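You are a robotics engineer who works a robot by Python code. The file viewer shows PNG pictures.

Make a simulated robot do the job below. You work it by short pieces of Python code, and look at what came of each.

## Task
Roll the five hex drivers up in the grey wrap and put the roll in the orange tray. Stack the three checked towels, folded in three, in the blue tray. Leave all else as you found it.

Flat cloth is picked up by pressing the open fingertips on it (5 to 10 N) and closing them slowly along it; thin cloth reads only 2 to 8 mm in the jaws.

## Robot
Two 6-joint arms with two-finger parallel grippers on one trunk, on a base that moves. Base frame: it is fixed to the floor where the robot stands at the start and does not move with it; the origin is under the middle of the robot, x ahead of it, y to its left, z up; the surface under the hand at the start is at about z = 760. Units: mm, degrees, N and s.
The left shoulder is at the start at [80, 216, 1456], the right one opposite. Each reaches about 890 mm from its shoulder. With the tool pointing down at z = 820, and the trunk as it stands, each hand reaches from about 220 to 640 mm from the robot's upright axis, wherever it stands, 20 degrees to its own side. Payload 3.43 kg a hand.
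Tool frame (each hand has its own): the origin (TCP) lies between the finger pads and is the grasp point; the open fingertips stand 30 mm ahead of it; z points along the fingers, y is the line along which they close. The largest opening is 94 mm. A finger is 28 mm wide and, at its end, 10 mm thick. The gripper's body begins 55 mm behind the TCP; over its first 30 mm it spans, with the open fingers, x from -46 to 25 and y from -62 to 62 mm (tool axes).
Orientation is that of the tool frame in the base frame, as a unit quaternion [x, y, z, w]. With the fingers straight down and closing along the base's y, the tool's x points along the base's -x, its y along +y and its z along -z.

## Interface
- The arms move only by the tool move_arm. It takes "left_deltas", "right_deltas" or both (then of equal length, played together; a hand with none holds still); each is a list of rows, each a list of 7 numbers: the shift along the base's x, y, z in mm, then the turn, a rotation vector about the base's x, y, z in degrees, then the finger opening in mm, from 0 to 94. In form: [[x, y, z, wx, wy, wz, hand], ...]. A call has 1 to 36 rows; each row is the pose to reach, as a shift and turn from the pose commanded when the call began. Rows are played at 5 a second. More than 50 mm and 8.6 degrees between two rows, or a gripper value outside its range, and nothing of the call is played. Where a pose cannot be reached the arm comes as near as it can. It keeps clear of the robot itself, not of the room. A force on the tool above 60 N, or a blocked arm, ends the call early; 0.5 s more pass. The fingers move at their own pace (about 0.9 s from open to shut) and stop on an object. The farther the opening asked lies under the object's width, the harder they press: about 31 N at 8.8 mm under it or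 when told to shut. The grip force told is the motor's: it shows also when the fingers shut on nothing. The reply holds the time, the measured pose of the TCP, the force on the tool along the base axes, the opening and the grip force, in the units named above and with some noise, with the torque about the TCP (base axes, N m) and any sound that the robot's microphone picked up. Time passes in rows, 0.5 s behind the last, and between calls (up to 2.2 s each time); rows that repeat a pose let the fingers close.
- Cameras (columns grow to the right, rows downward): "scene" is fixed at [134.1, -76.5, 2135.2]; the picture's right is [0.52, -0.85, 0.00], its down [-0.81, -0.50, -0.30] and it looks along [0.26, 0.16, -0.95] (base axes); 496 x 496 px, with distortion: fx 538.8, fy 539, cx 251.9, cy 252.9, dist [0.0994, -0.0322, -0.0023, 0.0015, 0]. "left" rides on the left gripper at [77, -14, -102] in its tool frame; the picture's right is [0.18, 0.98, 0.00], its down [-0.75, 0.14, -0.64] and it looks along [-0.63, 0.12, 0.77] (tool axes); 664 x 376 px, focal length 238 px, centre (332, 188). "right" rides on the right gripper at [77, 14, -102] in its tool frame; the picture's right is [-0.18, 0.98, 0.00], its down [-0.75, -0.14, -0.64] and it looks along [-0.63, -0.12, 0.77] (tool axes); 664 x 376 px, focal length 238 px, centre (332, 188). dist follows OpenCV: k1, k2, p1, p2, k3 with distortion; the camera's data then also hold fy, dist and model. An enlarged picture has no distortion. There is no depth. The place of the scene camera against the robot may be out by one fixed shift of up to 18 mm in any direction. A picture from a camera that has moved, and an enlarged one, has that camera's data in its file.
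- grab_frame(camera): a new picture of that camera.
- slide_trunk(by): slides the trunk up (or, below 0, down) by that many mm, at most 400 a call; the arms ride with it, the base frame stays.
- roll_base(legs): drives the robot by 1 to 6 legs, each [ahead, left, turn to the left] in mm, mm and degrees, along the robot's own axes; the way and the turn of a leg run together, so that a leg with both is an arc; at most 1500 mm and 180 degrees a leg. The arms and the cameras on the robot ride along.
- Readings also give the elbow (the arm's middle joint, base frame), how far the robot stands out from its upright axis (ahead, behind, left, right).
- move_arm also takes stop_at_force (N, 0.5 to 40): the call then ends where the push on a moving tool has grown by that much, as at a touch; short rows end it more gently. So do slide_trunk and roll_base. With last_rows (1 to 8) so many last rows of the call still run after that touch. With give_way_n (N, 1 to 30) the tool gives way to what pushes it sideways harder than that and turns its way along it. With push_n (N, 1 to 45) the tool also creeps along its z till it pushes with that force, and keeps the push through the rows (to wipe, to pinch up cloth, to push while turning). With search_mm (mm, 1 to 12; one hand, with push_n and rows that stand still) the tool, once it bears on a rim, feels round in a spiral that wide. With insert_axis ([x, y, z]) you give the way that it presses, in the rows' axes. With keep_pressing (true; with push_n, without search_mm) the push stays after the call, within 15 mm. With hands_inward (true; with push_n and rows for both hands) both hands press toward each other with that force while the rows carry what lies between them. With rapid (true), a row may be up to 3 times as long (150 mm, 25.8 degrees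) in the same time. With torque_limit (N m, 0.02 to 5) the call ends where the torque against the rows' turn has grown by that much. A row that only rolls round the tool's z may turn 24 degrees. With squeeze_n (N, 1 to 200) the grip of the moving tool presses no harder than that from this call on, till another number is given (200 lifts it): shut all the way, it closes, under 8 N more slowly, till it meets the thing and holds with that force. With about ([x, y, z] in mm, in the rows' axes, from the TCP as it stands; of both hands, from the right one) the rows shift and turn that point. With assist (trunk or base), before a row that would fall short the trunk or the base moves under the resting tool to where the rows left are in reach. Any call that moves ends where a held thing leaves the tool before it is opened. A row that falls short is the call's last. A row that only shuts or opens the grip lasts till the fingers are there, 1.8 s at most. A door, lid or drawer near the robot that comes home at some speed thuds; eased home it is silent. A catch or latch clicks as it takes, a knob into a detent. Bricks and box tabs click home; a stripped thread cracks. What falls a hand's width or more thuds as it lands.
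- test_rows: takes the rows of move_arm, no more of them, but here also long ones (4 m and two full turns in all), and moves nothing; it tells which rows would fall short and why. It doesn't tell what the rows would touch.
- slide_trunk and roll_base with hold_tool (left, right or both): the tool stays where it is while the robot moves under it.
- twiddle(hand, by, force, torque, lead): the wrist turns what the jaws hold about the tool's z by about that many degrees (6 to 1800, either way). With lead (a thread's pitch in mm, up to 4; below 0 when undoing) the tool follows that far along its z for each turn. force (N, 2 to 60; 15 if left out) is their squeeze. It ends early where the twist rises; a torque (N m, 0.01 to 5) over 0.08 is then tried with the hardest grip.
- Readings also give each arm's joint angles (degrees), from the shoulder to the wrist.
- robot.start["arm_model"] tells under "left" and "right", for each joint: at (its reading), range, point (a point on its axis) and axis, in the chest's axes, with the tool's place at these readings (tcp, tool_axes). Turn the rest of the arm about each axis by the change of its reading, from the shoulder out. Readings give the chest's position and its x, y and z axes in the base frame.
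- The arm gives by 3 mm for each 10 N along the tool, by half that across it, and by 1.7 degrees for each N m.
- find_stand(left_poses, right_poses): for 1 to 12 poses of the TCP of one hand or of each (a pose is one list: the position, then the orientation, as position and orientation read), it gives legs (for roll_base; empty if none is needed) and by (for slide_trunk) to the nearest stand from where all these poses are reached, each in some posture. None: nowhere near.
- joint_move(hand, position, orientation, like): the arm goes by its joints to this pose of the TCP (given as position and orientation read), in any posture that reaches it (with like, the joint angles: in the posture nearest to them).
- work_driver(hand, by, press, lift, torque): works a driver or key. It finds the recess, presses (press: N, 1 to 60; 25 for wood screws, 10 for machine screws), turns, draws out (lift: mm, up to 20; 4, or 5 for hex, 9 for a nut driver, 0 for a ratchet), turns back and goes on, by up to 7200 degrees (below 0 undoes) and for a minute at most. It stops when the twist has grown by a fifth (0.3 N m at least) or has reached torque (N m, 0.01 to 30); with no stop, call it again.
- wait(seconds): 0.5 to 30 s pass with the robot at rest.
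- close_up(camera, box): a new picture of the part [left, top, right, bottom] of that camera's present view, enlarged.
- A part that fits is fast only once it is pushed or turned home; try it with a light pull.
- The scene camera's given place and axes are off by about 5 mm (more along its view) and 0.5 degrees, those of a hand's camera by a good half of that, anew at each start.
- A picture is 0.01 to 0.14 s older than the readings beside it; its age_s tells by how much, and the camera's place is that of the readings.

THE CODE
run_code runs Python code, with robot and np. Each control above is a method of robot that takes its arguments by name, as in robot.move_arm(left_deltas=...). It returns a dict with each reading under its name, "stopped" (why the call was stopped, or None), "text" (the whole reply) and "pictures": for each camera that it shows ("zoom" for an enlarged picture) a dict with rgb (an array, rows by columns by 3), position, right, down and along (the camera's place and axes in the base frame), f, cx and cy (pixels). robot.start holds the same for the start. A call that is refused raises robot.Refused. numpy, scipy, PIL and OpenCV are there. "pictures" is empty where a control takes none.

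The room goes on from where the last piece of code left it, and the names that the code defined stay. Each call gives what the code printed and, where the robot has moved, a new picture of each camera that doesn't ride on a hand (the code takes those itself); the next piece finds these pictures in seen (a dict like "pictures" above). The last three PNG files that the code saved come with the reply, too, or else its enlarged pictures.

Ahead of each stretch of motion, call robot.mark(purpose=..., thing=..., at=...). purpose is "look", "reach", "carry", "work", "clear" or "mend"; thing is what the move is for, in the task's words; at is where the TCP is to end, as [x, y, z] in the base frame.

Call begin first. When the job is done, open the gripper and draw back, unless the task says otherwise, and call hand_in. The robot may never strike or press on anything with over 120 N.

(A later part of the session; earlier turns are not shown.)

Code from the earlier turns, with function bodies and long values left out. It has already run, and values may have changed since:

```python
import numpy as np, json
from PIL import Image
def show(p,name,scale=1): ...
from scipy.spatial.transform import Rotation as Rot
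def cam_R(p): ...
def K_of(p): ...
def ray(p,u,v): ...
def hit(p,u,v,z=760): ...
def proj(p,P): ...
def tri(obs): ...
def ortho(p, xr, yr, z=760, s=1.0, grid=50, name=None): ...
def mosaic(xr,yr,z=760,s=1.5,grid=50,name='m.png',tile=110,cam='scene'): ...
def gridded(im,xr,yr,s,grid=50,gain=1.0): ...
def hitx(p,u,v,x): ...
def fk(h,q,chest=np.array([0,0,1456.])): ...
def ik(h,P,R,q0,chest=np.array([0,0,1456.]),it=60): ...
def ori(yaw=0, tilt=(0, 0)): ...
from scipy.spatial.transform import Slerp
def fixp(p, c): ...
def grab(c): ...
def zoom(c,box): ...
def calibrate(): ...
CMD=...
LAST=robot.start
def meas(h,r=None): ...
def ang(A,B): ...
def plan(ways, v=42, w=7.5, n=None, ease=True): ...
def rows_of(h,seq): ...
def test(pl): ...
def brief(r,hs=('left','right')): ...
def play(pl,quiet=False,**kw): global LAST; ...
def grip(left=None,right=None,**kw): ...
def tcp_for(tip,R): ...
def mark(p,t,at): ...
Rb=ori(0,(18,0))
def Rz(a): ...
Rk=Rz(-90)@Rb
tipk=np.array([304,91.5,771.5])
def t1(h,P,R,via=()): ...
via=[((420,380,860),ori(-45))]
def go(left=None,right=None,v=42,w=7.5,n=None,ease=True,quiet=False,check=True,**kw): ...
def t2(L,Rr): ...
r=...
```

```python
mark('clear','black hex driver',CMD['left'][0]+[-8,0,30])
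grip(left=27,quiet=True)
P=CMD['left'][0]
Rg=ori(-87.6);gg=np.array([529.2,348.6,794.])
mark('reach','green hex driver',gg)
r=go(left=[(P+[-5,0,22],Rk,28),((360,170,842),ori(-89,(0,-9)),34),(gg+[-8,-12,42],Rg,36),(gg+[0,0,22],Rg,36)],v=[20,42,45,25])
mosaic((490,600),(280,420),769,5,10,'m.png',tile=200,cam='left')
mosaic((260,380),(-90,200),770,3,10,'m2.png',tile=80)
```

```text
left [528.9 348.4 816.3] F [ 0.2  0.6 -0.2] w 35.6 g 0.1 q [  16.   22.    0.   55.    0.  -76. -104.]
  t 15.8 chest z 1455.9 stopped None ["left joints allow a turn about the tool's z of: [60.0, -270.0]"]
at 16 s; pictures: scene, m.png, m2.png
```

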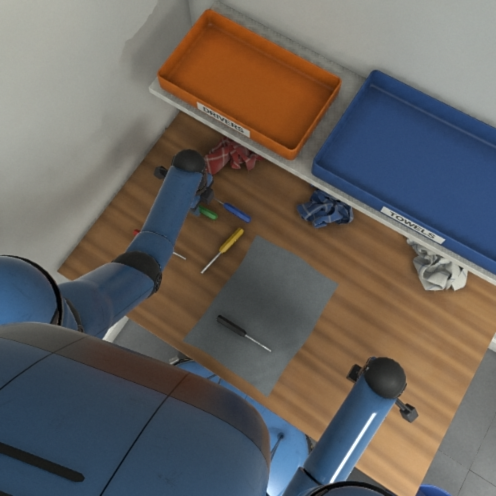

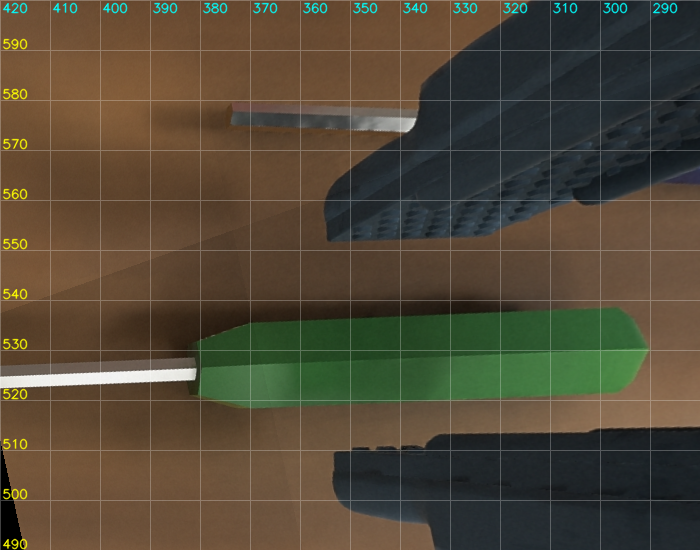

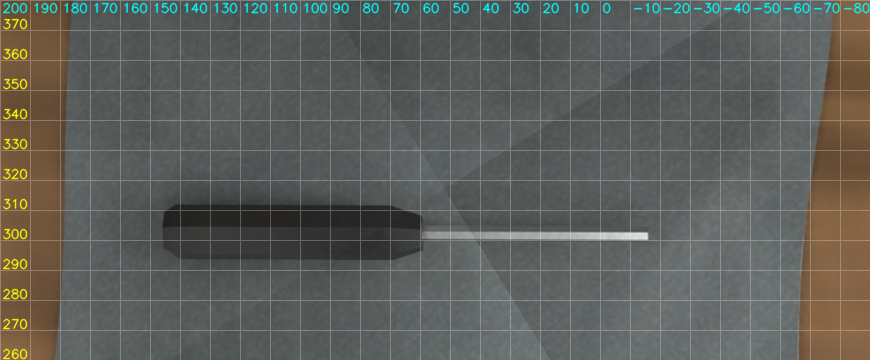

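```python
gg=np.array([528.3,348.6,793.5])
mark('reach','green hex driver',gg)
go(left=[(gg,Rg,32)],v=14,quiet=True)
r=grip(left=0)
assert r['left_width']>12
RL=ori(-90)
pg=np.array([316.5,20.5,803.5])
mark('carry','green hex driver',pg)
r=go(left=[(gg+[-4,-4,28],Rg,0),((420,190,848),RL,0),(pg+[6,10,26],RL,0),(pg,RL,0)],v=[24,44,44,13])
show(grab('left'),'l.png',1.5)
```

```text
left [528.1 348.7 793.4] F [ 0.8  0.8 -0.5] w 17.6 g 31.2 q [  16.   24.    0.   47.    0.  -70. -104.]
  t 18.0 chest z 1455.9 stopped None ["left joints allow a turn about the tool's z of: [60.0, -270.0]"]
  left [316.5  20.1 803.7] F [1.8 0.6 1. ] w 17.6 g 31.1 q [-40.  -6.   0.  88.  -0. -82. -50.]
  t 21.3 chest z 1455.9 stopped None ["left joints allow a turn about the tool's z of: [120.0, -220.0]"]
at 21 s; pictures: scene, l.png
```

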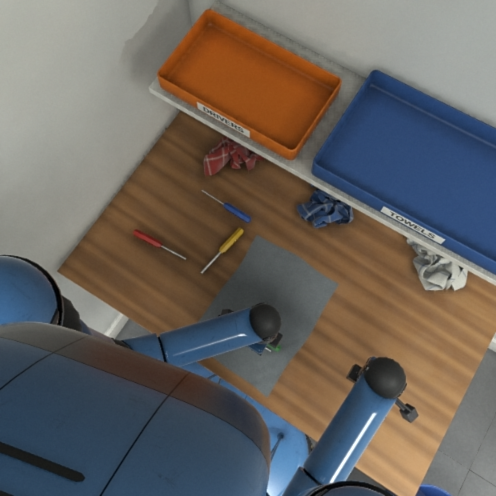

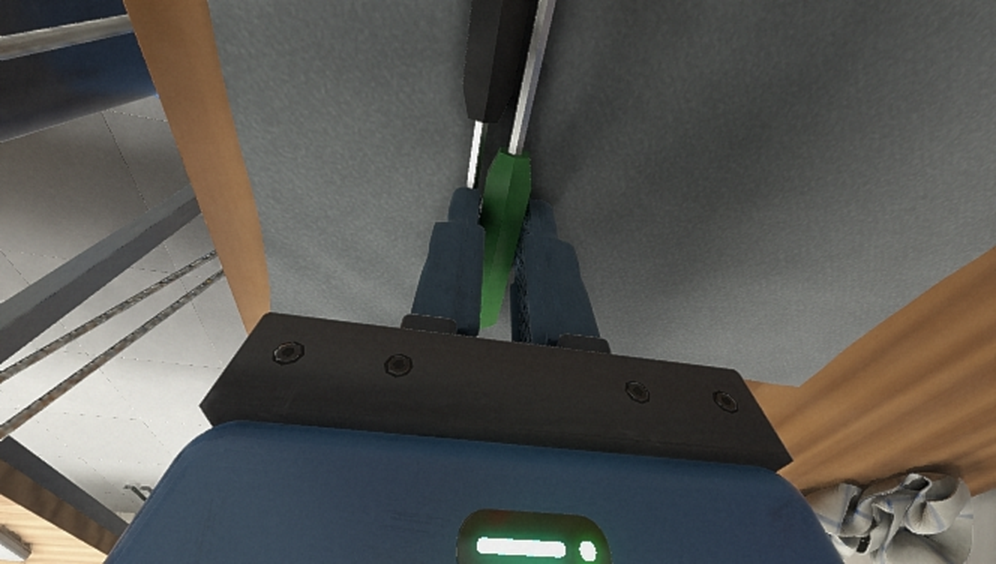

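```python
def release_and_fetch(name_old,name,g,Rn,via=None):
    mark('clear',name_old,CMD['left'][0]+[0,0,25])
    grip(left=25,quiet=True)
    P,R=CMD['left'][:2]
    mark('reach',name,g)
    mid=(P+g)/2+[15,0,0] if via is None else np.array(via,float);mid[2]=842
    Rm=Slerp([0,1],Rot.from_matrix([R,Rn]))(0.55).as_matrix()
    return go(left=[(P+[1,2,22],R,27),(mid,Rm,34),(g+[-6,-10,42],Rn,36),(g+[0,0,22],Rn,36)],v=[20,44,44,25])
Rr=ori(-86.4);gr=np.array([383.2,410,793.5])
release_and_fetch('green hex driver','red hex driver',gr,Rr)
mosaic((350,420),(350,490),769,5,10,'m.png',tile=200,cam='left')
mosaic((260,380),(-90,200),770,3,10,'m2.png',tile=80)
```

```text
left [383.5 410.5 815.8] F [0.6 0.3 0.7] w 36.7 g 0.1 q [  33.    2.    0.   81.   -0.  -83. -119.]
  t 25.3 chest z 1455.9 stopped None ["left joints allow a turn about the tool's z of: [50.0, -290.0]"]
at 25 s; pictures: scene, m.png, m2.png
```

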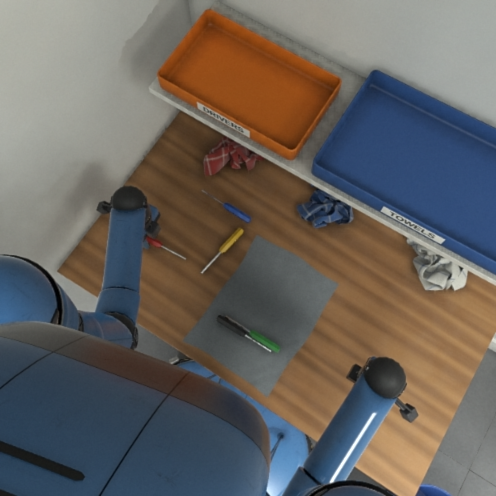

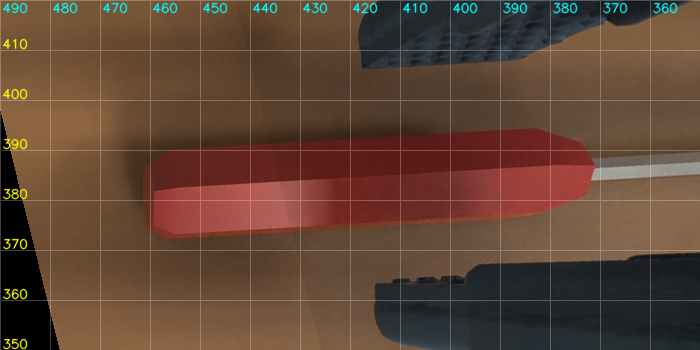

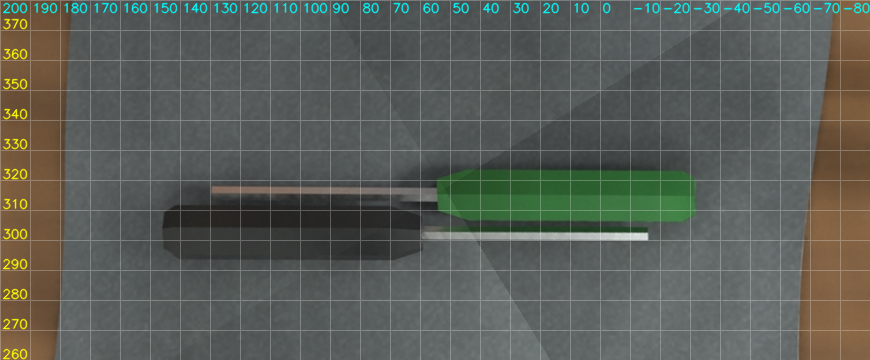

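```python
def fetch_and_place(name,g,Rn,p,Rp,mid):
    mark('reach',name,g)
    go(left=[(g,Rn,32)],v=14,quiet=True)
    r=grip(left=0,quiet=True); print('width',r['left_width'])
    assert r['left_width']>12
    mark('carry',name,p)
    Rm=Slerp([0,1],Rot.from_matrix([Rn,Rp]))(0.6).as_matrix()
    return go(left=[(g+[-4,-4,28],Rn,0),(mid,Rm,0),(p+[6,8,26],Rp,0),(p,Rp,0)],v=[24,44,44,13])
pr=np.array([330.5,92.5,809.])
r=fetch_and_place('red hex driver',np.array([384,409,793.5]),Rr,pr,RL,(370,240,848))
Rbl=ori(-92);gb=np.array([573.3,265.5,793.5])
release_and_fetch('red hex driver','blue hex driver',gb,Rbl,via=(450,170,842))
mosaic((540,610),(200,340),769,5,10,'m.png',tile=200,cam='left')
mosaic((260,380),(-90,200),770,3,10,'m2.png',tile=80)
```

```text
width 17.6
  left [331.1  91.8 809.3] F [0.3 0.8 0.1] w 17.6 g 30.8 q [-26. -10.   0.  93.  -0. -83. -63.]
  t 30.1 chest z 1455.9 stopped None ["left joints allow a turn about the tool's z of: [100.0, -230.0]"]
  left [573.7 265.9 815.6] F [-1.  -0.4 -0.5] w 35.6 g 0.1 q [  6.  28.   0.  44.   0. -72. -98.]
  t 33.8 chest z 1455.9 stopped None ["left joints allow a turn about the tool's z of: [70.0, -270.0]"]
at 34 s; pictures: scene, m.png, m2.png
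```

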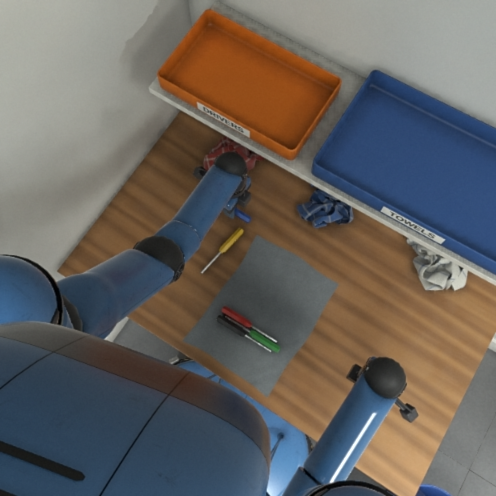

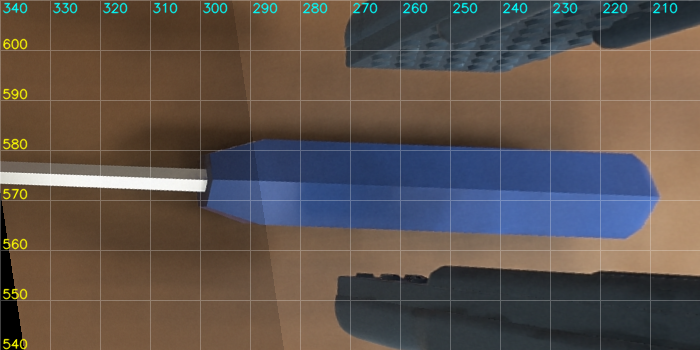

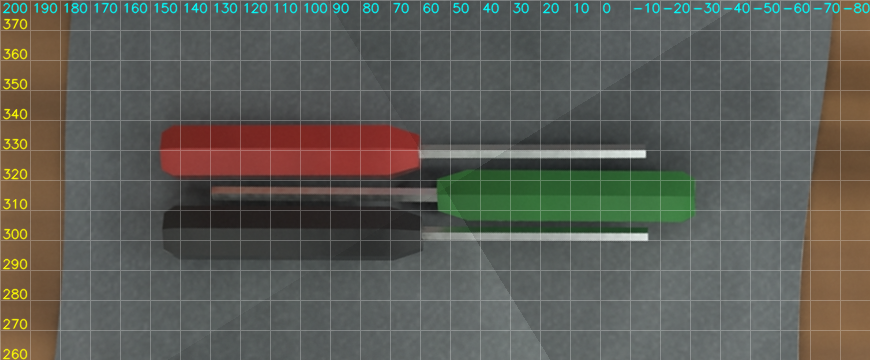

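```python
pb=np.array([344.3,20.5,809.])
r=fetch_and_place('blue hex driver',np.array([572.8,265.,793.5]),Rbl,pb,RL,(450,140,845))
Ry=ori(-9.4);gy=np.array([487.7,227.4,793.5])
release_and_fetch('blue hex driver','yellow hex driver',gy,Ry,via=(420,130,842))
mosaic((420,560),(190,270),769,5,10,'m.png',tile=200,cam='left')
mosaic((260,380),(-90,200),770,3,10,'m2.png',tile=80)
```

```text
width 17.6
  left [344.2  20.3 808.8] F [0.4 0.5 1.2] w 17.6 g 31.0 q [-36.  -3.   0.  85.   0. -83. -54.]
  t 38.6 chest z 1455.9 stopped None ["left joints allow a turn about the tool's z of: [110.0, -220.0]"]
  left [488.2 228.1 815.6] F [ 0.4 -0.1 -0.2] w 36.7 g 0.0 q [  2.  10.   0.  71.   0. -81. -12.]
  t 42.7 chest z 1455.9 stopped None ["left joints allow a turn about the tool's z of: [160.0, -180.0]"]
at 43 s; pictures: scene, m.png, m2.png
```

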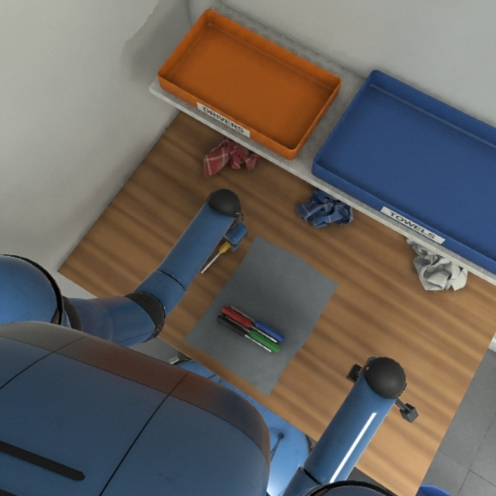

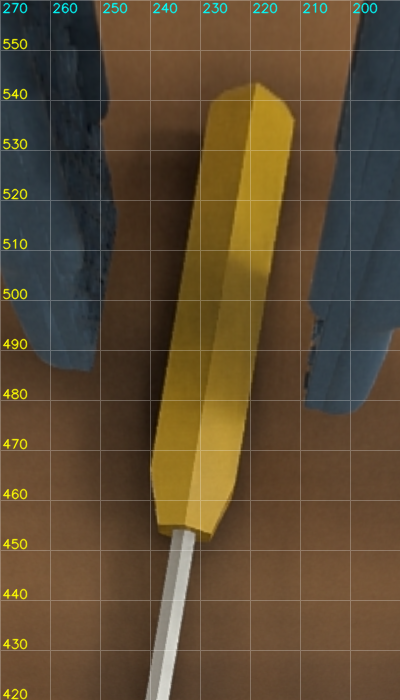

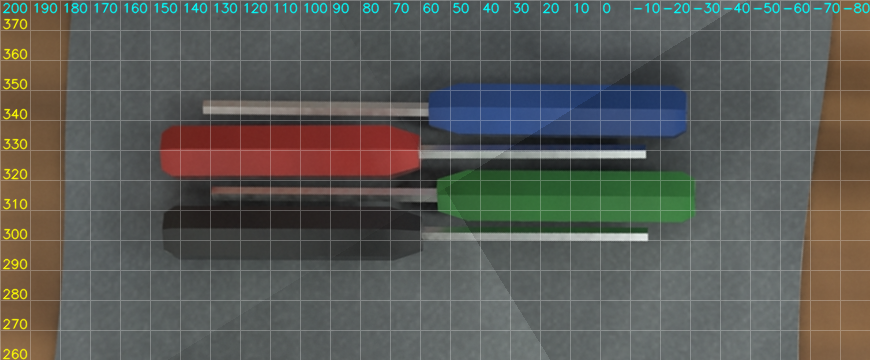

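```python
py=np.array([330.3,20.5,811.5])
r=fetch_and_place('yellow hex driver',np.array([487.2,227.8,793.5]),Ry,py,RL,(410,125,850))
mark('clear','yellow hex driver',py+[0,0,25])
grip(left=25,quiet=True)
RR=ori(90)
mark('reach','grey wrap',(235,125,890))
pl=plan({'left':[(py+[0,3,26],RL,28),((280,90,880),RL,34),((236,125,890),RL,36)],'right':[((320,-210,900),RR,55),((275,-80,896),RR,42),((233,-14,890),RR,36)]},v=[22,40,35])
print(test(pl))
for h in('left','right'):
    print(ik(h,pl[h][-1][0],pl[h][-1][1],LAST[h+'_joint angles']))
```

```text
width 17.6
  left [330.8  20.5 811.7] F [0.2 0.5 0.3] w 17.6 g 31.0 q [-38.  -5.   0.  88.   0. -83. -52.]
  t 48.2 chest z 1455.9 stopped None ["left joints allow a turn about the tool's z of: [120.0, -220.0]"]
every row is in reach
(array([-30.1, -28.1,   0. , 120.4,   0. , -92.3, -59.9]), np.float64(0.003417078573313016), array([[  79.7,  215.5, 1558.1],
       [  79.7,  215.5, 1456.2],
       [  35.4,  241.3, 1360.4],
       [ -39.8,  284.9, 1119.2],
       [  49.3,  233.3, 1086.2],
       [ 236. ,  125. , 1095. ],
       [ 236. ,  125. , 1025. ]]))
(array([-52.8, -16.3,   0. , 112.4,   0. , -96.1, -37.2]), np.float64(0.00015126115981904447), array([[  79.7, -215.7, 1558.1],
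       [  79.7, -215.7, 1456.2],
       [  61.3, -240. , 1351.9],
       [  39.7, -268.5, 1097.9],
       [ 103.2, -184.9, 1072. ],
       [ 233. ,  -13.9, 1095. ],
       [ 233.1,  -14. , 1025. ]]))
at 49 s; pictures: scene
```

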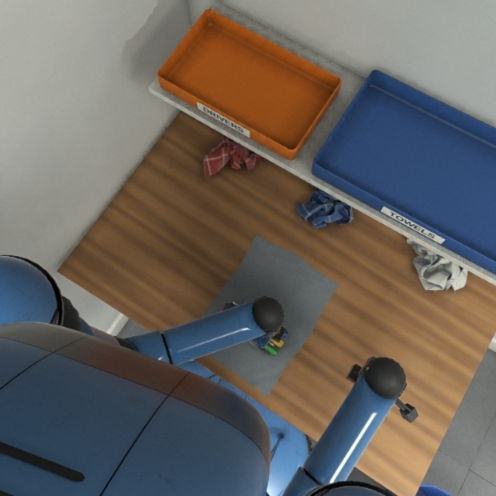

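```python
def trunk(by,hold=None):
    global LAST
    z0=LAST['chest position'][2]
    r=robot.slide_trunk(by=by,**({'hold_tool':hold} if hold else {}));LAST=r
    for h in('left','right'):
        if hold in(h,'both'): 
            if np.linalg.norm(meas(h)[0]-CMD[h][0])>2.5: CMD[h][0]=meas(h)[0]
        else: CMD[h][0]=CMD[h][0]+[0,0,r['chest position'][2]-z0]
    brief(r);return r
play(pl,quiet=True)
mark('reach','grey wrap',(236,125,810))
trunk(-80)
show(grab('left'),'l.png',1.5);show(grab('right'),'r.png',1.5)
a=mosaic((180,380),(-90,200),761,2.5,10,None,tile=300,cam='left');b=mosaic((180,380),(-90,200),761,2.5,10,None,tile=300,cam='right')
Image.fromarray(np.hstack([gridded(a,(180,380),(-90,200),2.5,20),gridded(b,(180,380),(-90,200),2.5,20)])).save('m.png')
```

```text
left [236.2 125.  811.1] F [ 1.1 -0.6 -0.3] w 36.7 g 0.0 q [-30. -28.   0. 121.   0. -93. -60.]
  right [232.6 -13.6 811. ] F [ 0.2 -2.   1.3] w 37.3 g 0.0 q [-53. -16.   0. 113.   0. -96. -37.]
  t 53.2 chest z 1376.2 stopped None []
at 53 s; pictures: scene, l.png, r.png, m.png
```

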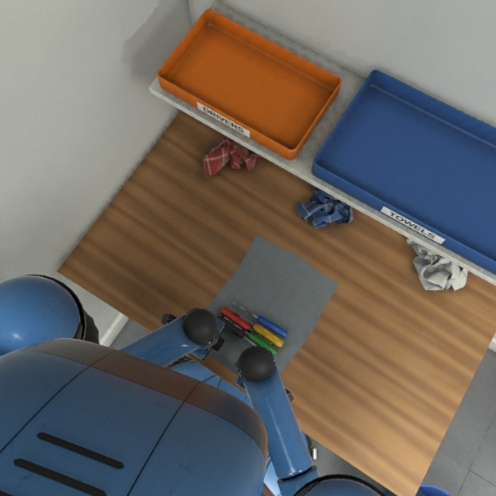

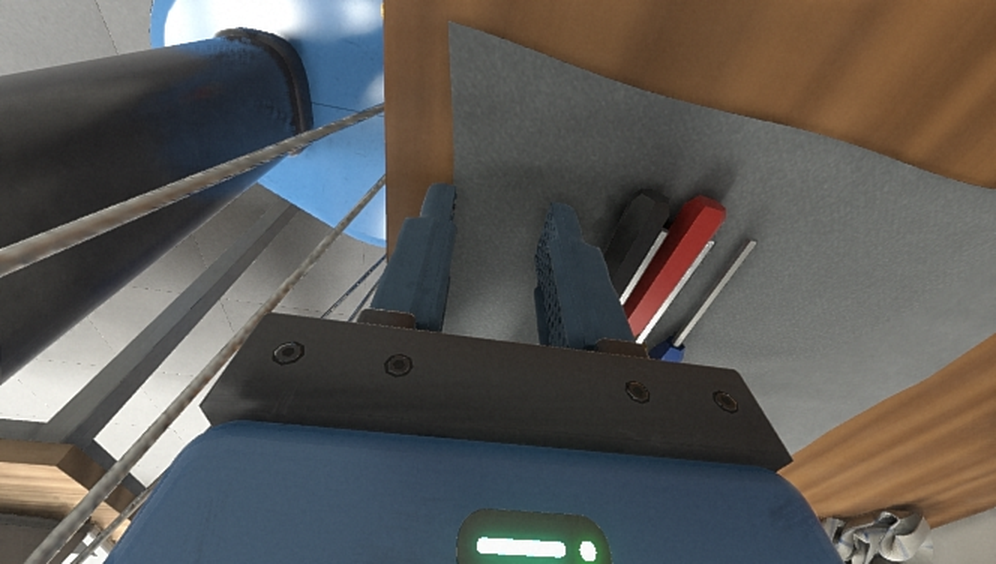

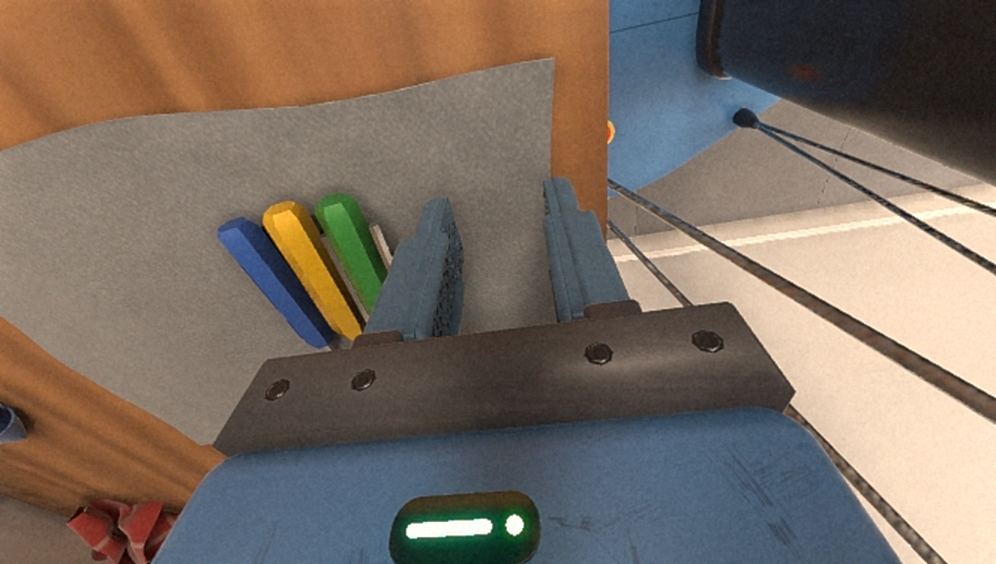

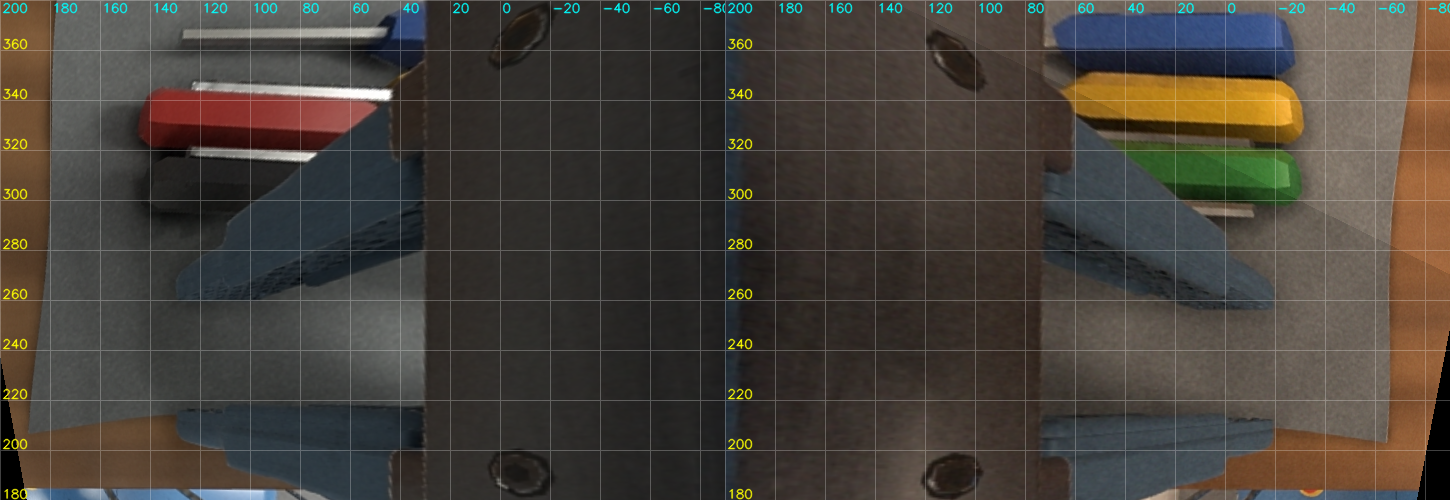

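```python
mark('reach','grey wrap',(238,125,791))
go(left=[((238,125,793),RL,36)],right=[((233.5,-14,793),RR,36)],v=12,quiet=True)
mark('work','grey wrap',(254,125,790))
r=play({h:[tuple(CMD[h])]*4 for h in('left','right')},push_n=7)
```

```text
left [238.2 124.5 791.7] F [0.9 2.  7.5] w 35.5 g 0.0 q [-30. -27.   0. 117.   0. -89. -60.]
  right [232.8 -13.7 791.3] F [ 0.4 -2.7  4.1] w 36.1 g 0.1 q [-53. -16.   0. 109.   0. -93. -37.]
  t 55.3 chest z 1376.2 stopped None ["left joints allow a turn about the tool's z of: [110.0, -230.0]", "right joints allow a turn about the tool's z of: [210.0, -130.0]"]
at 55 s; pictures: scene
```

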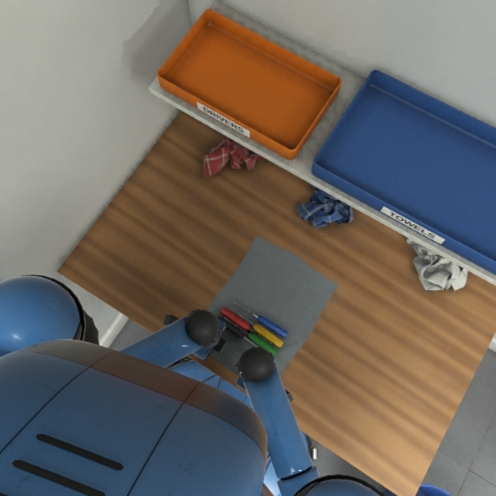

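```python
pl={}
for h in('left','right'):
    P,R,_=CMD[h]
    ws=[36,36,31,26,21,16,11,0,0,0]
    pl[h]=[(P+[min(16.5,(36-w)/2),0,0],R,w) for w in ws]
r=play(pl,push_n=8)
show(zoom('left',[200,0,520,240]),'l.png',1.5);show(zoom('right',[140,0,460,240]),'r.png',1.5)
```

```text
left [253.7 124.3 791.7] F [-2.   0.3  8.2] w 6.2 g 18.8 q [-28. -25.   0. 115.  -0. -90. -62.]
  right [248.9 -13.5 791.2] F [-2.2 -1.8  5.6] w 6.8 g 16.1 q [-50. -14.   0. 108.   0. -93. -40.]
  t 57.5 chest z 1376.2 stopped None ["left joints allow a turn about the tool's z of: [110.0, -230.0]", "right joints allow a turn about the tool's z of: [210.0, -130.0]"]
at 58 s; pictures: scene, l.png, r.png
```

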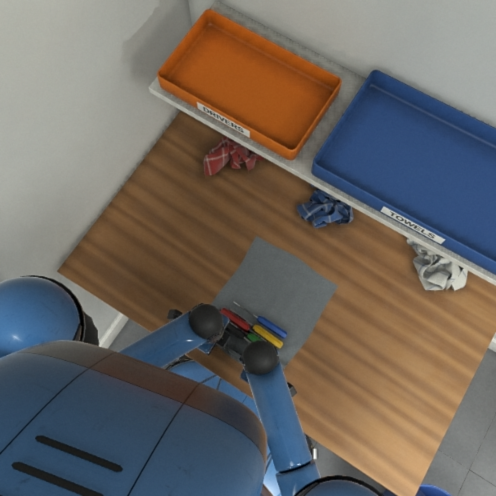

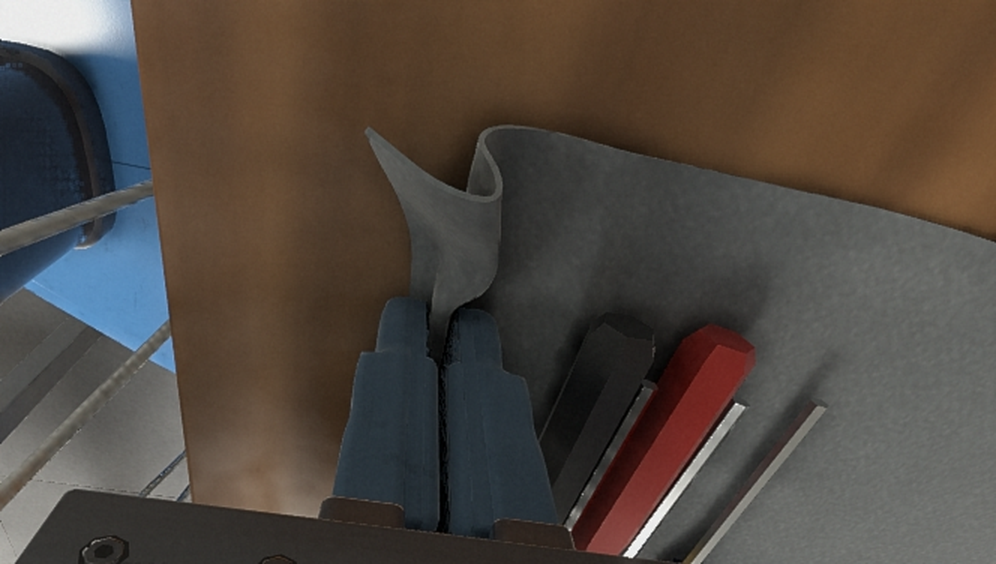

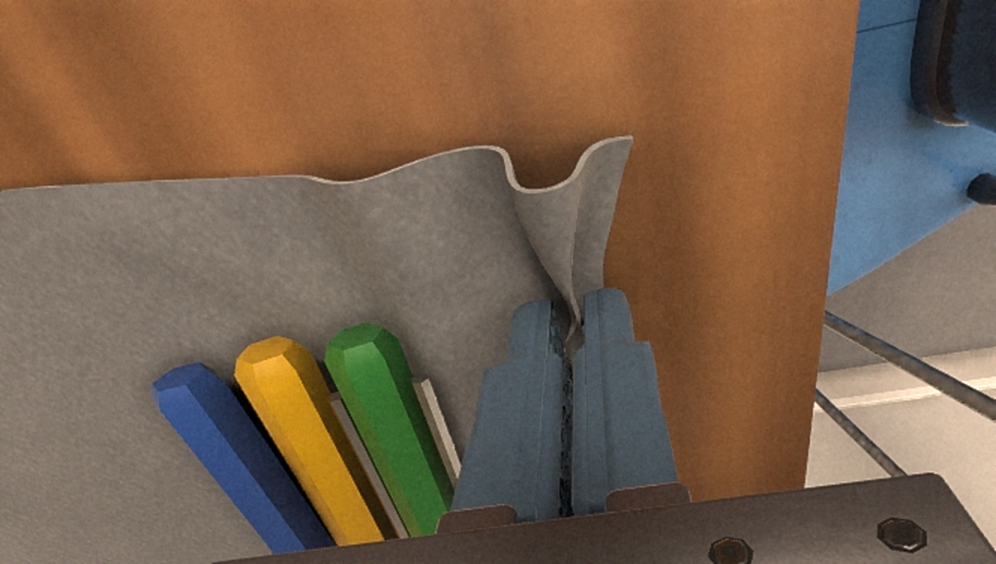

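```python
def pose(h,tip,ty,w,yaw=None,tx=0):
    R=ori((-90 if h=='left' else 90) if yaw is None else yaw,(tx,ty));return (tcp_for(tip,R),R,w)
YL,YR=124.5,-14
path=[(256,778,3),(275,797,14),(310,801,28),(338,794,42)]
mark('work','grey wrap',pose('left',(340,YL,794),42,0)[0])
r=go(left=[pose('left',(x+2,YL,z),t,0) for x,z,t in path],right=[pose('right',(x-2,YR,z),t,0) for x,z,t in path],v=14,w=5)
show(grab('left'),'l.png',1.5);show(grab('right'),'r.png',1.5)
```

```text
Traceback (most recent call last):
  File "code25", line 7, in <module>
    r=go(left=[pose('left',(x+2,YL,z),t,0) for x,z,t in path],right=[pose('right',(x-2,YR,z),t,0) for x,z,t in path],v=14,w=5)
  File "code14", line 7, in go
    if 'every row is in reach' not in t: raise RuntimeError(t)
                                         ^^^^^^^^^^^^^^^^^^^^^
RuntimeError: left hand would fall short: row 6, 7, 8, 9, 10, 11 (row 6: joint 5 at its end (1 is at the shoulder); short by 9.0 mm and 3.0 degrees; the last pose is in reach with the trunk moved by 100.0 mm; with assist the robot looks for a place from which the rows are in reach)
right hand would fall short: row 7, 8, 9, 10, 11 (row 7: joint 5 at its end (1 is at the shoulder); short by 7.0 mm and 2.0 degrees; the last pose is in reach with the trunk moved by 50.0 mm; with assist the robot looks for a place from which the rows are in reach)
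at 58 s; pictures: scene
```

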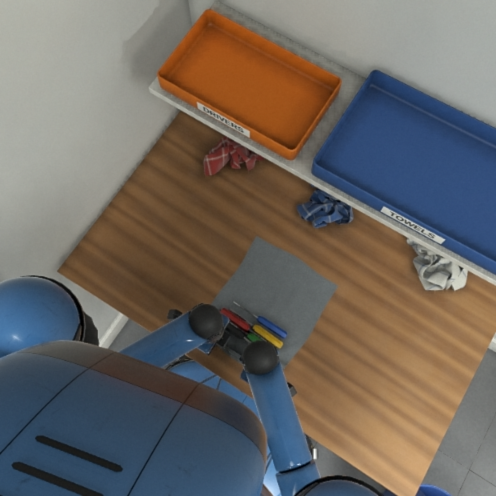

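```python
def maxtilt(h,x,y,z,cz,sg=1):
    q=np.array(LAST[h+'_joint angles']);ch=np.array([0,0,cz])
    for t in range(0,90,3):
        P,R,_=pose(h,(x,y,z),sg*t,0);q,e,_=ik(h,P,R,q,ch)
        if e>0.5 or abs(q[5])>114 or q[3]<12: return t-3
    return 90
for cz in (1376,1400,1425,1456,1480):
    print(cz,[(x,maxtilt('left',x,118,775,cz),maxtilt('right',x,-7,775,cz),maxtilt('left',x,118,795,cz)) for x in (270,300,330,360,390,420)])
```

```text
1376 [(270, 21, 27, 15), (300, 21, 27, 15), (330, 21, 30, 15), (360, 21, 51, 15), (390, 24, 45, 18), (420, 30, 39, 18)]
1400 [(270, 27, 39, 21), (300, 27, 57, 21), (330, 27, 51, 21), (360, 30, 45, 24), (390, 48, 42, 24), (420, 42, 36, 45)]
1425 [(270, 36, 57, 30), (300, 39, 51, 30), (330, 54, 48, 30), (360, 48, 42, 36), (390, 42, 36, 48), (420, 39, 33, 42)]
1456 [(270, 57, 51, 42), (300, 51, 45, 57), (330, 48, 42, 51), (360, 42, 36, 45), (390, 39, 30, 42), (420, 33, 27, 36)]
1480 [(270, 51, 45, 54), (300, 48, 42, 51), (330, 42, 36, 45), (360, 39, 33, 42), (390, 33, 27, 36), (420, 27, 21, 33)]
at 58 s; pictures: none, as the robot has not moved
```

```python
mark('work','grey wrap',pose('left',(340,YL,794),42,0)[0])
path=[(255,775,2),(268,792,8)]
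r=go(left=[pose('left',(x+2,YL,z),t,0) for x,z,t in path],right=[pose('right',(x-2,YR,z),t,0) for x,z,t in path],v=12,w=5)
trunk(58,'both')
path=[(285,800,16),(312,801,27),(338,794,40)]
r=go(left=[pose('left',(x+2,YL,z),t,0) for x,z,t in path],right=[pose('right',(x-2,YR,z),t,0) for x,z,t in path],v=12,w=5)
show(grab('left'),'l.png',1.5);show(grab('right'),'r.png',1.5)
```

```text
left [275.3 124.8 819.7] F [-0.6 -0.8 -1.1] w 2.3 g 31.2 q [ -22.  -18.    0.  115.    3. -104.  -67.]
  right [270.9 -14.3 819.1] F [-2.   0.2  0.2] w 6.8 g 15.9 q [ -42.   -9.    0.  108.    6. -104.  -46.]
  t 59.0 chest z 1376.2 stopped None ["left joints allow a turn about the tool's z of: [100.0, -240.0]", "right joints allow a turn about the tool's z of: [210.0, -120.0]"]
  left [274.9 124.9 818.6] F [ 0.2 -1.   0.4] w 2.3 g 31.0 q [-22. -18.   0. 104.   3. -94. -68.]
  right [270.4 -14.1 818.4] F [-0.2  0.7  2. ] w 6.8 g 15.3 q [-43.  -9.   0.  97.   5. -94. -47.]
  t 60.5 chest z 1433.8 stopped None []
  left [358.8 124.6 817.4] F [-0.2 -1.5 -0.6] w 2.3 g 31.1 q [ -12.   14.    0.   62.    9. -114.  -77.]
  right [355.1 -13.9 817.8] F [1.4 0.7 1.3] w 2.3 g 31.3 q [ -26.   21.    0.   51.   18. -108.  -63.]
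  t 62.9 chest z 1433.2 stopped None ["left joints allow a turn about the tool's z of: [90.0, -240.0]", "right joints allow a turn about the tool's z of: [230.0, -100.0]"]
at 63 s; pictures: scene, l.png, r.png
```

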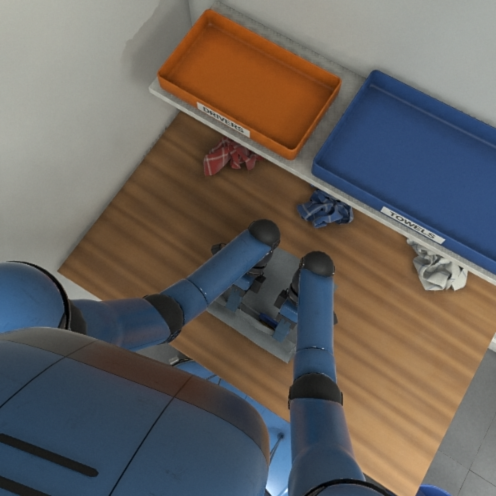

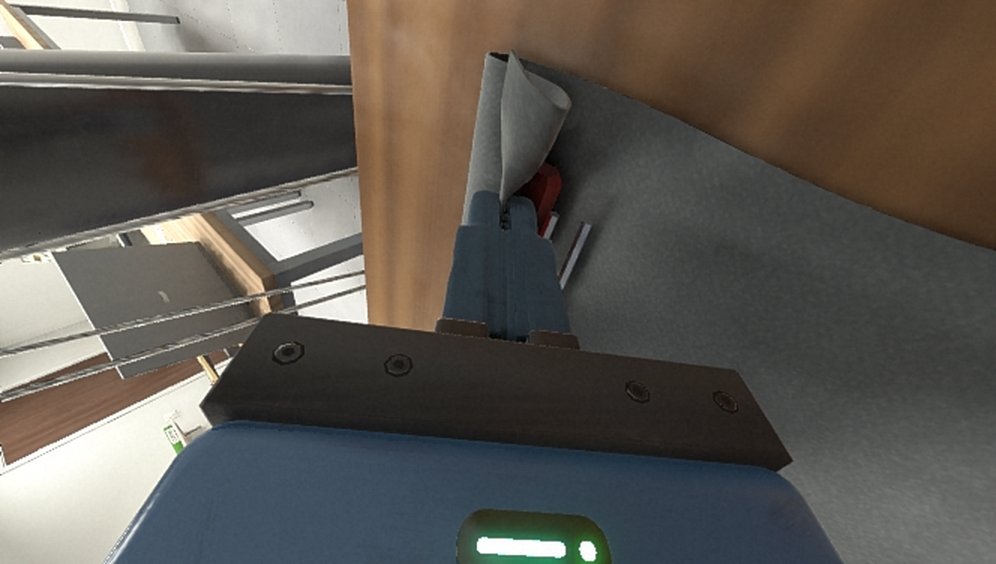

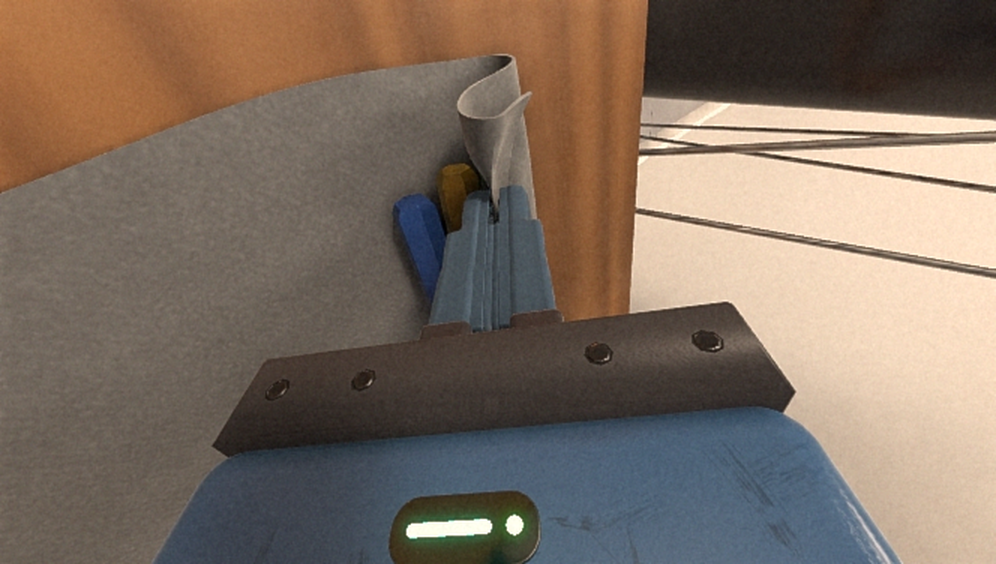

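```python
A=zoom('left',[240,0,500,196]);B=zoom('right',[170,0,430,196]);show(A,'l.png',1.5);show(B,'r.png',1.5)
mosaic((260,580),(-110,220),770,2.5,20,'m.png',tile=80)
print(A['rgb'].shape)
```

```text
(376, 664, 3)
at 63 s; pictures: l.png, r.png, m.png
```

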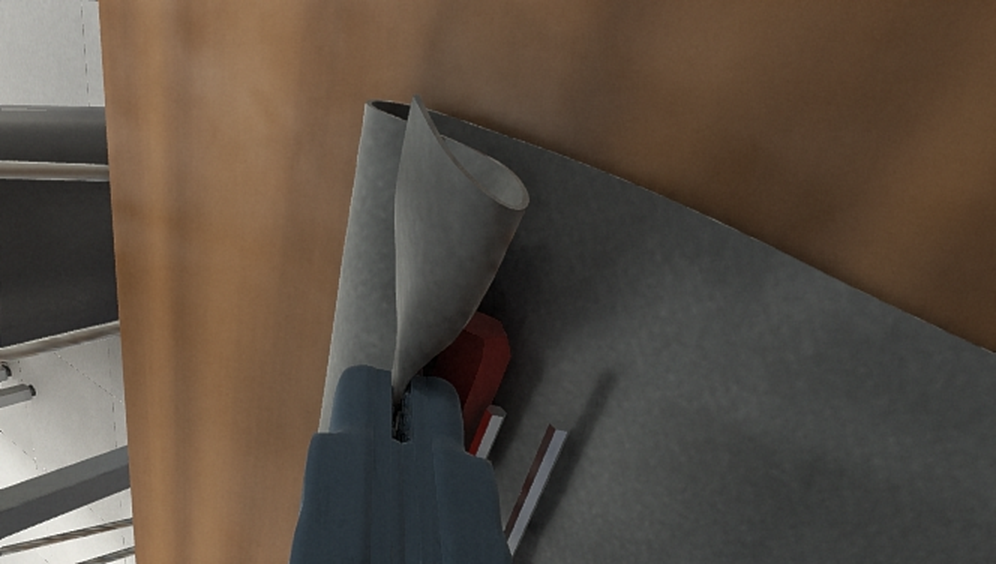

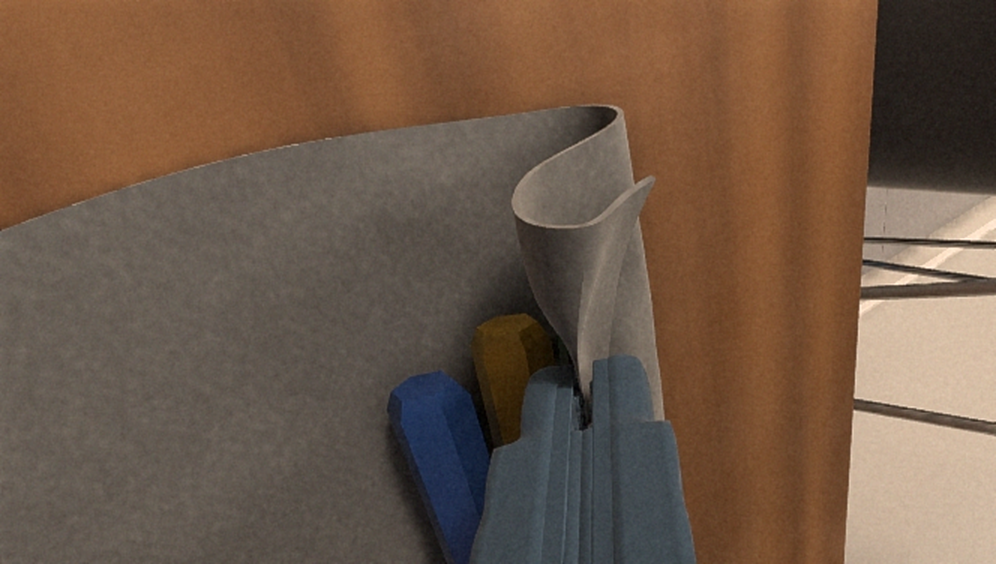

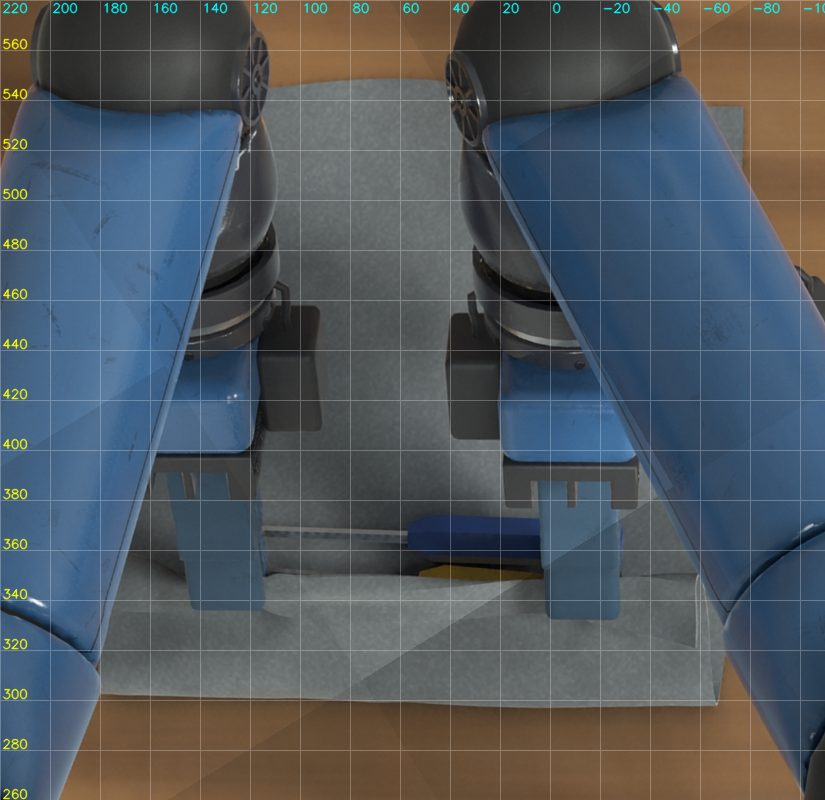

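```python
mark('work','grey wrap',pose('left',(352,YL,794),40,0)[0])
path=[(350,794,40,0)]
go(left=[pose('left',(x+2,YL,z),t,w) for x,z,t,w in path],right=[pose('right',(x-2,YR,z),t,w) for x,z,t,w in path],v=7,quiet=True)
mark('clear','grey wrap',pose('left',(385,YL,812),30,0)[0])
pl={h:[pose(h,(x+dx,Y,z),t,w) for x,z,t,w in [(350,794,40,18),(351,795,40,18),(356,796,39,18),(364,798,37,18),(374,802,34,18),(383,809,30,20),(386,816,25,24)]] for h,Y,dx in(('left',YL,2),('right',YR,-2))}
print(test(pl));r=play(pl)
A=grab('left');B=grab('right');show(A,'l.png',1.5);show(B,'r.png',1.5)
mosaic((260,580),(-110,220),770,2.5,20,'m.png',tile=80)
```

```text
every row is in reach
  left [401.6 124.5 843.6] F [-0.3  0.5 -0.6] w 24.4 g 0.1 q [ -13.   11.    0.   76.    6. -111.  -76.]
  right [397.  -14.2 844.2] F [ 2.2 -1.9 -0.2] w 24.3 g 0.0 q [ -26.   16.    0.   68.   12. -107.  -62.]
  t 67.0 chest z 1433.1 stopped None ["left joints allow a turn about the tool's z of: [90.0, -240.0]", "right joints allow a turn about the tool's z of: [230.0, -110.0]"]
at 67 s; pictures: scene, l.png, r.png, m.png
```

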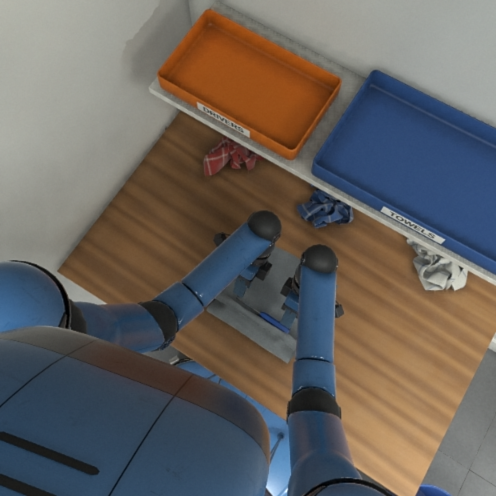

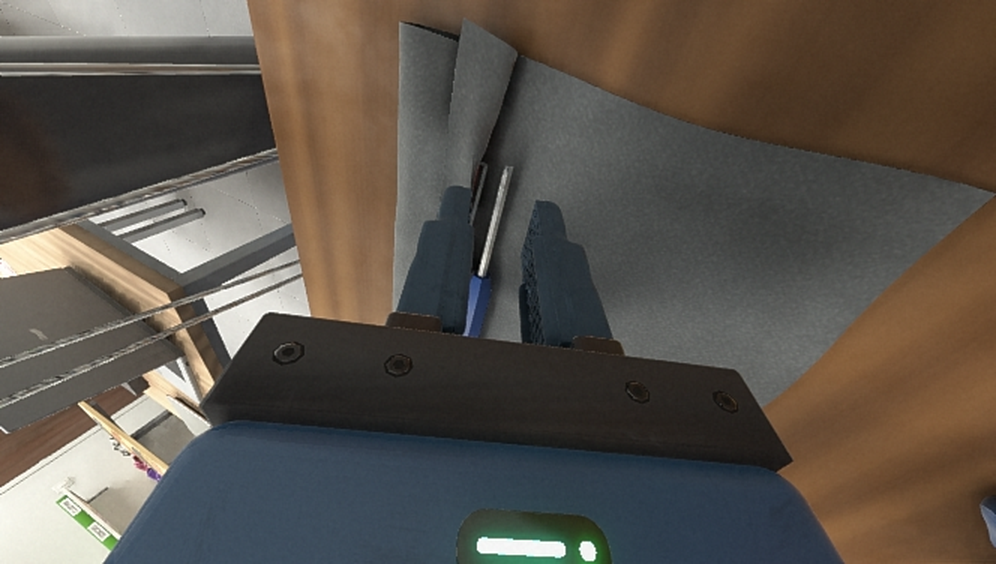

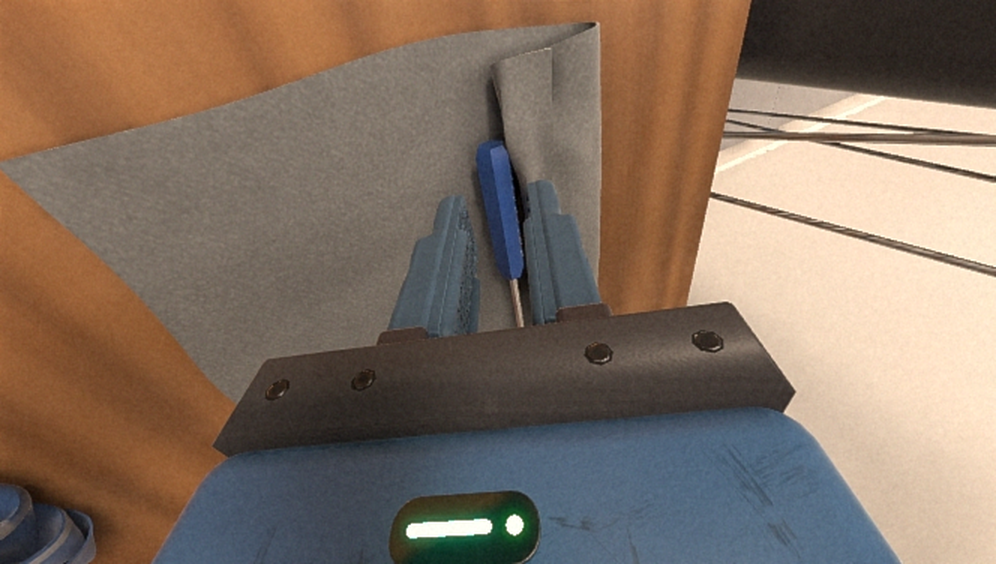

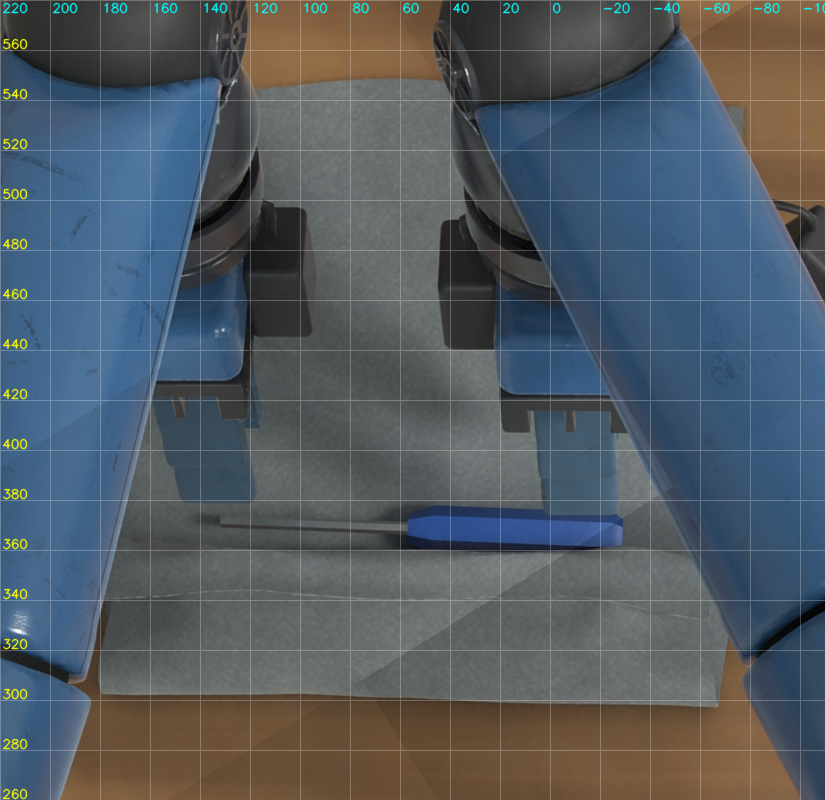

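```python
YL,YR=119.5,-4.5
def both(path,dx=0,**kw):
    return go(left=[pose('left',(x+dx,YL,z),t,w) for x,z,t,w in path],right=[pose('right',(x-dx,YR,z),t,w) for x,z,t,w in path],**kw)
mark('work','grey wrap',pose('left',(325,YL,782),0,0)[0])
# front fingertip's middle is 51 ahead of the tip point when fully open
r=both([(330,812,10,70),(296,797,0,94),(293,784,0,94),(302,782.5,0,94),(326,782.5,0,94)],dx=1,v=[30,25,10,7,7])
A=grab('left');B=grab('right');show(A,'l.png',1.5);show(B,'r.png',1.5)
mosaic((260,580),(-110,220),770,2.5,20,'m.png',tile=80)
```

```text
left [327.4 120.2 812.9] F [-0.1  0.6 -0.3] w 93.9 g 0.0 q [-21. -14.   0. 100.   0. -87. -69.]
  right [325.4  -4.5 812.9] F [-0.1 -1.6  1. ] w 93.5 g 0.1 q [-41.  -5.   0.  92.   0. -87. -49.]
  t 69.6 chest z 1433.2 stopped None ["left joints allow a turn about the tool's z of: [100.0, -240.0]", "right joints allow a turn about the tool's z of: [220.0, -120.0]"]
at 70 s; pictures: scene, l.png, r.png, m.png
```

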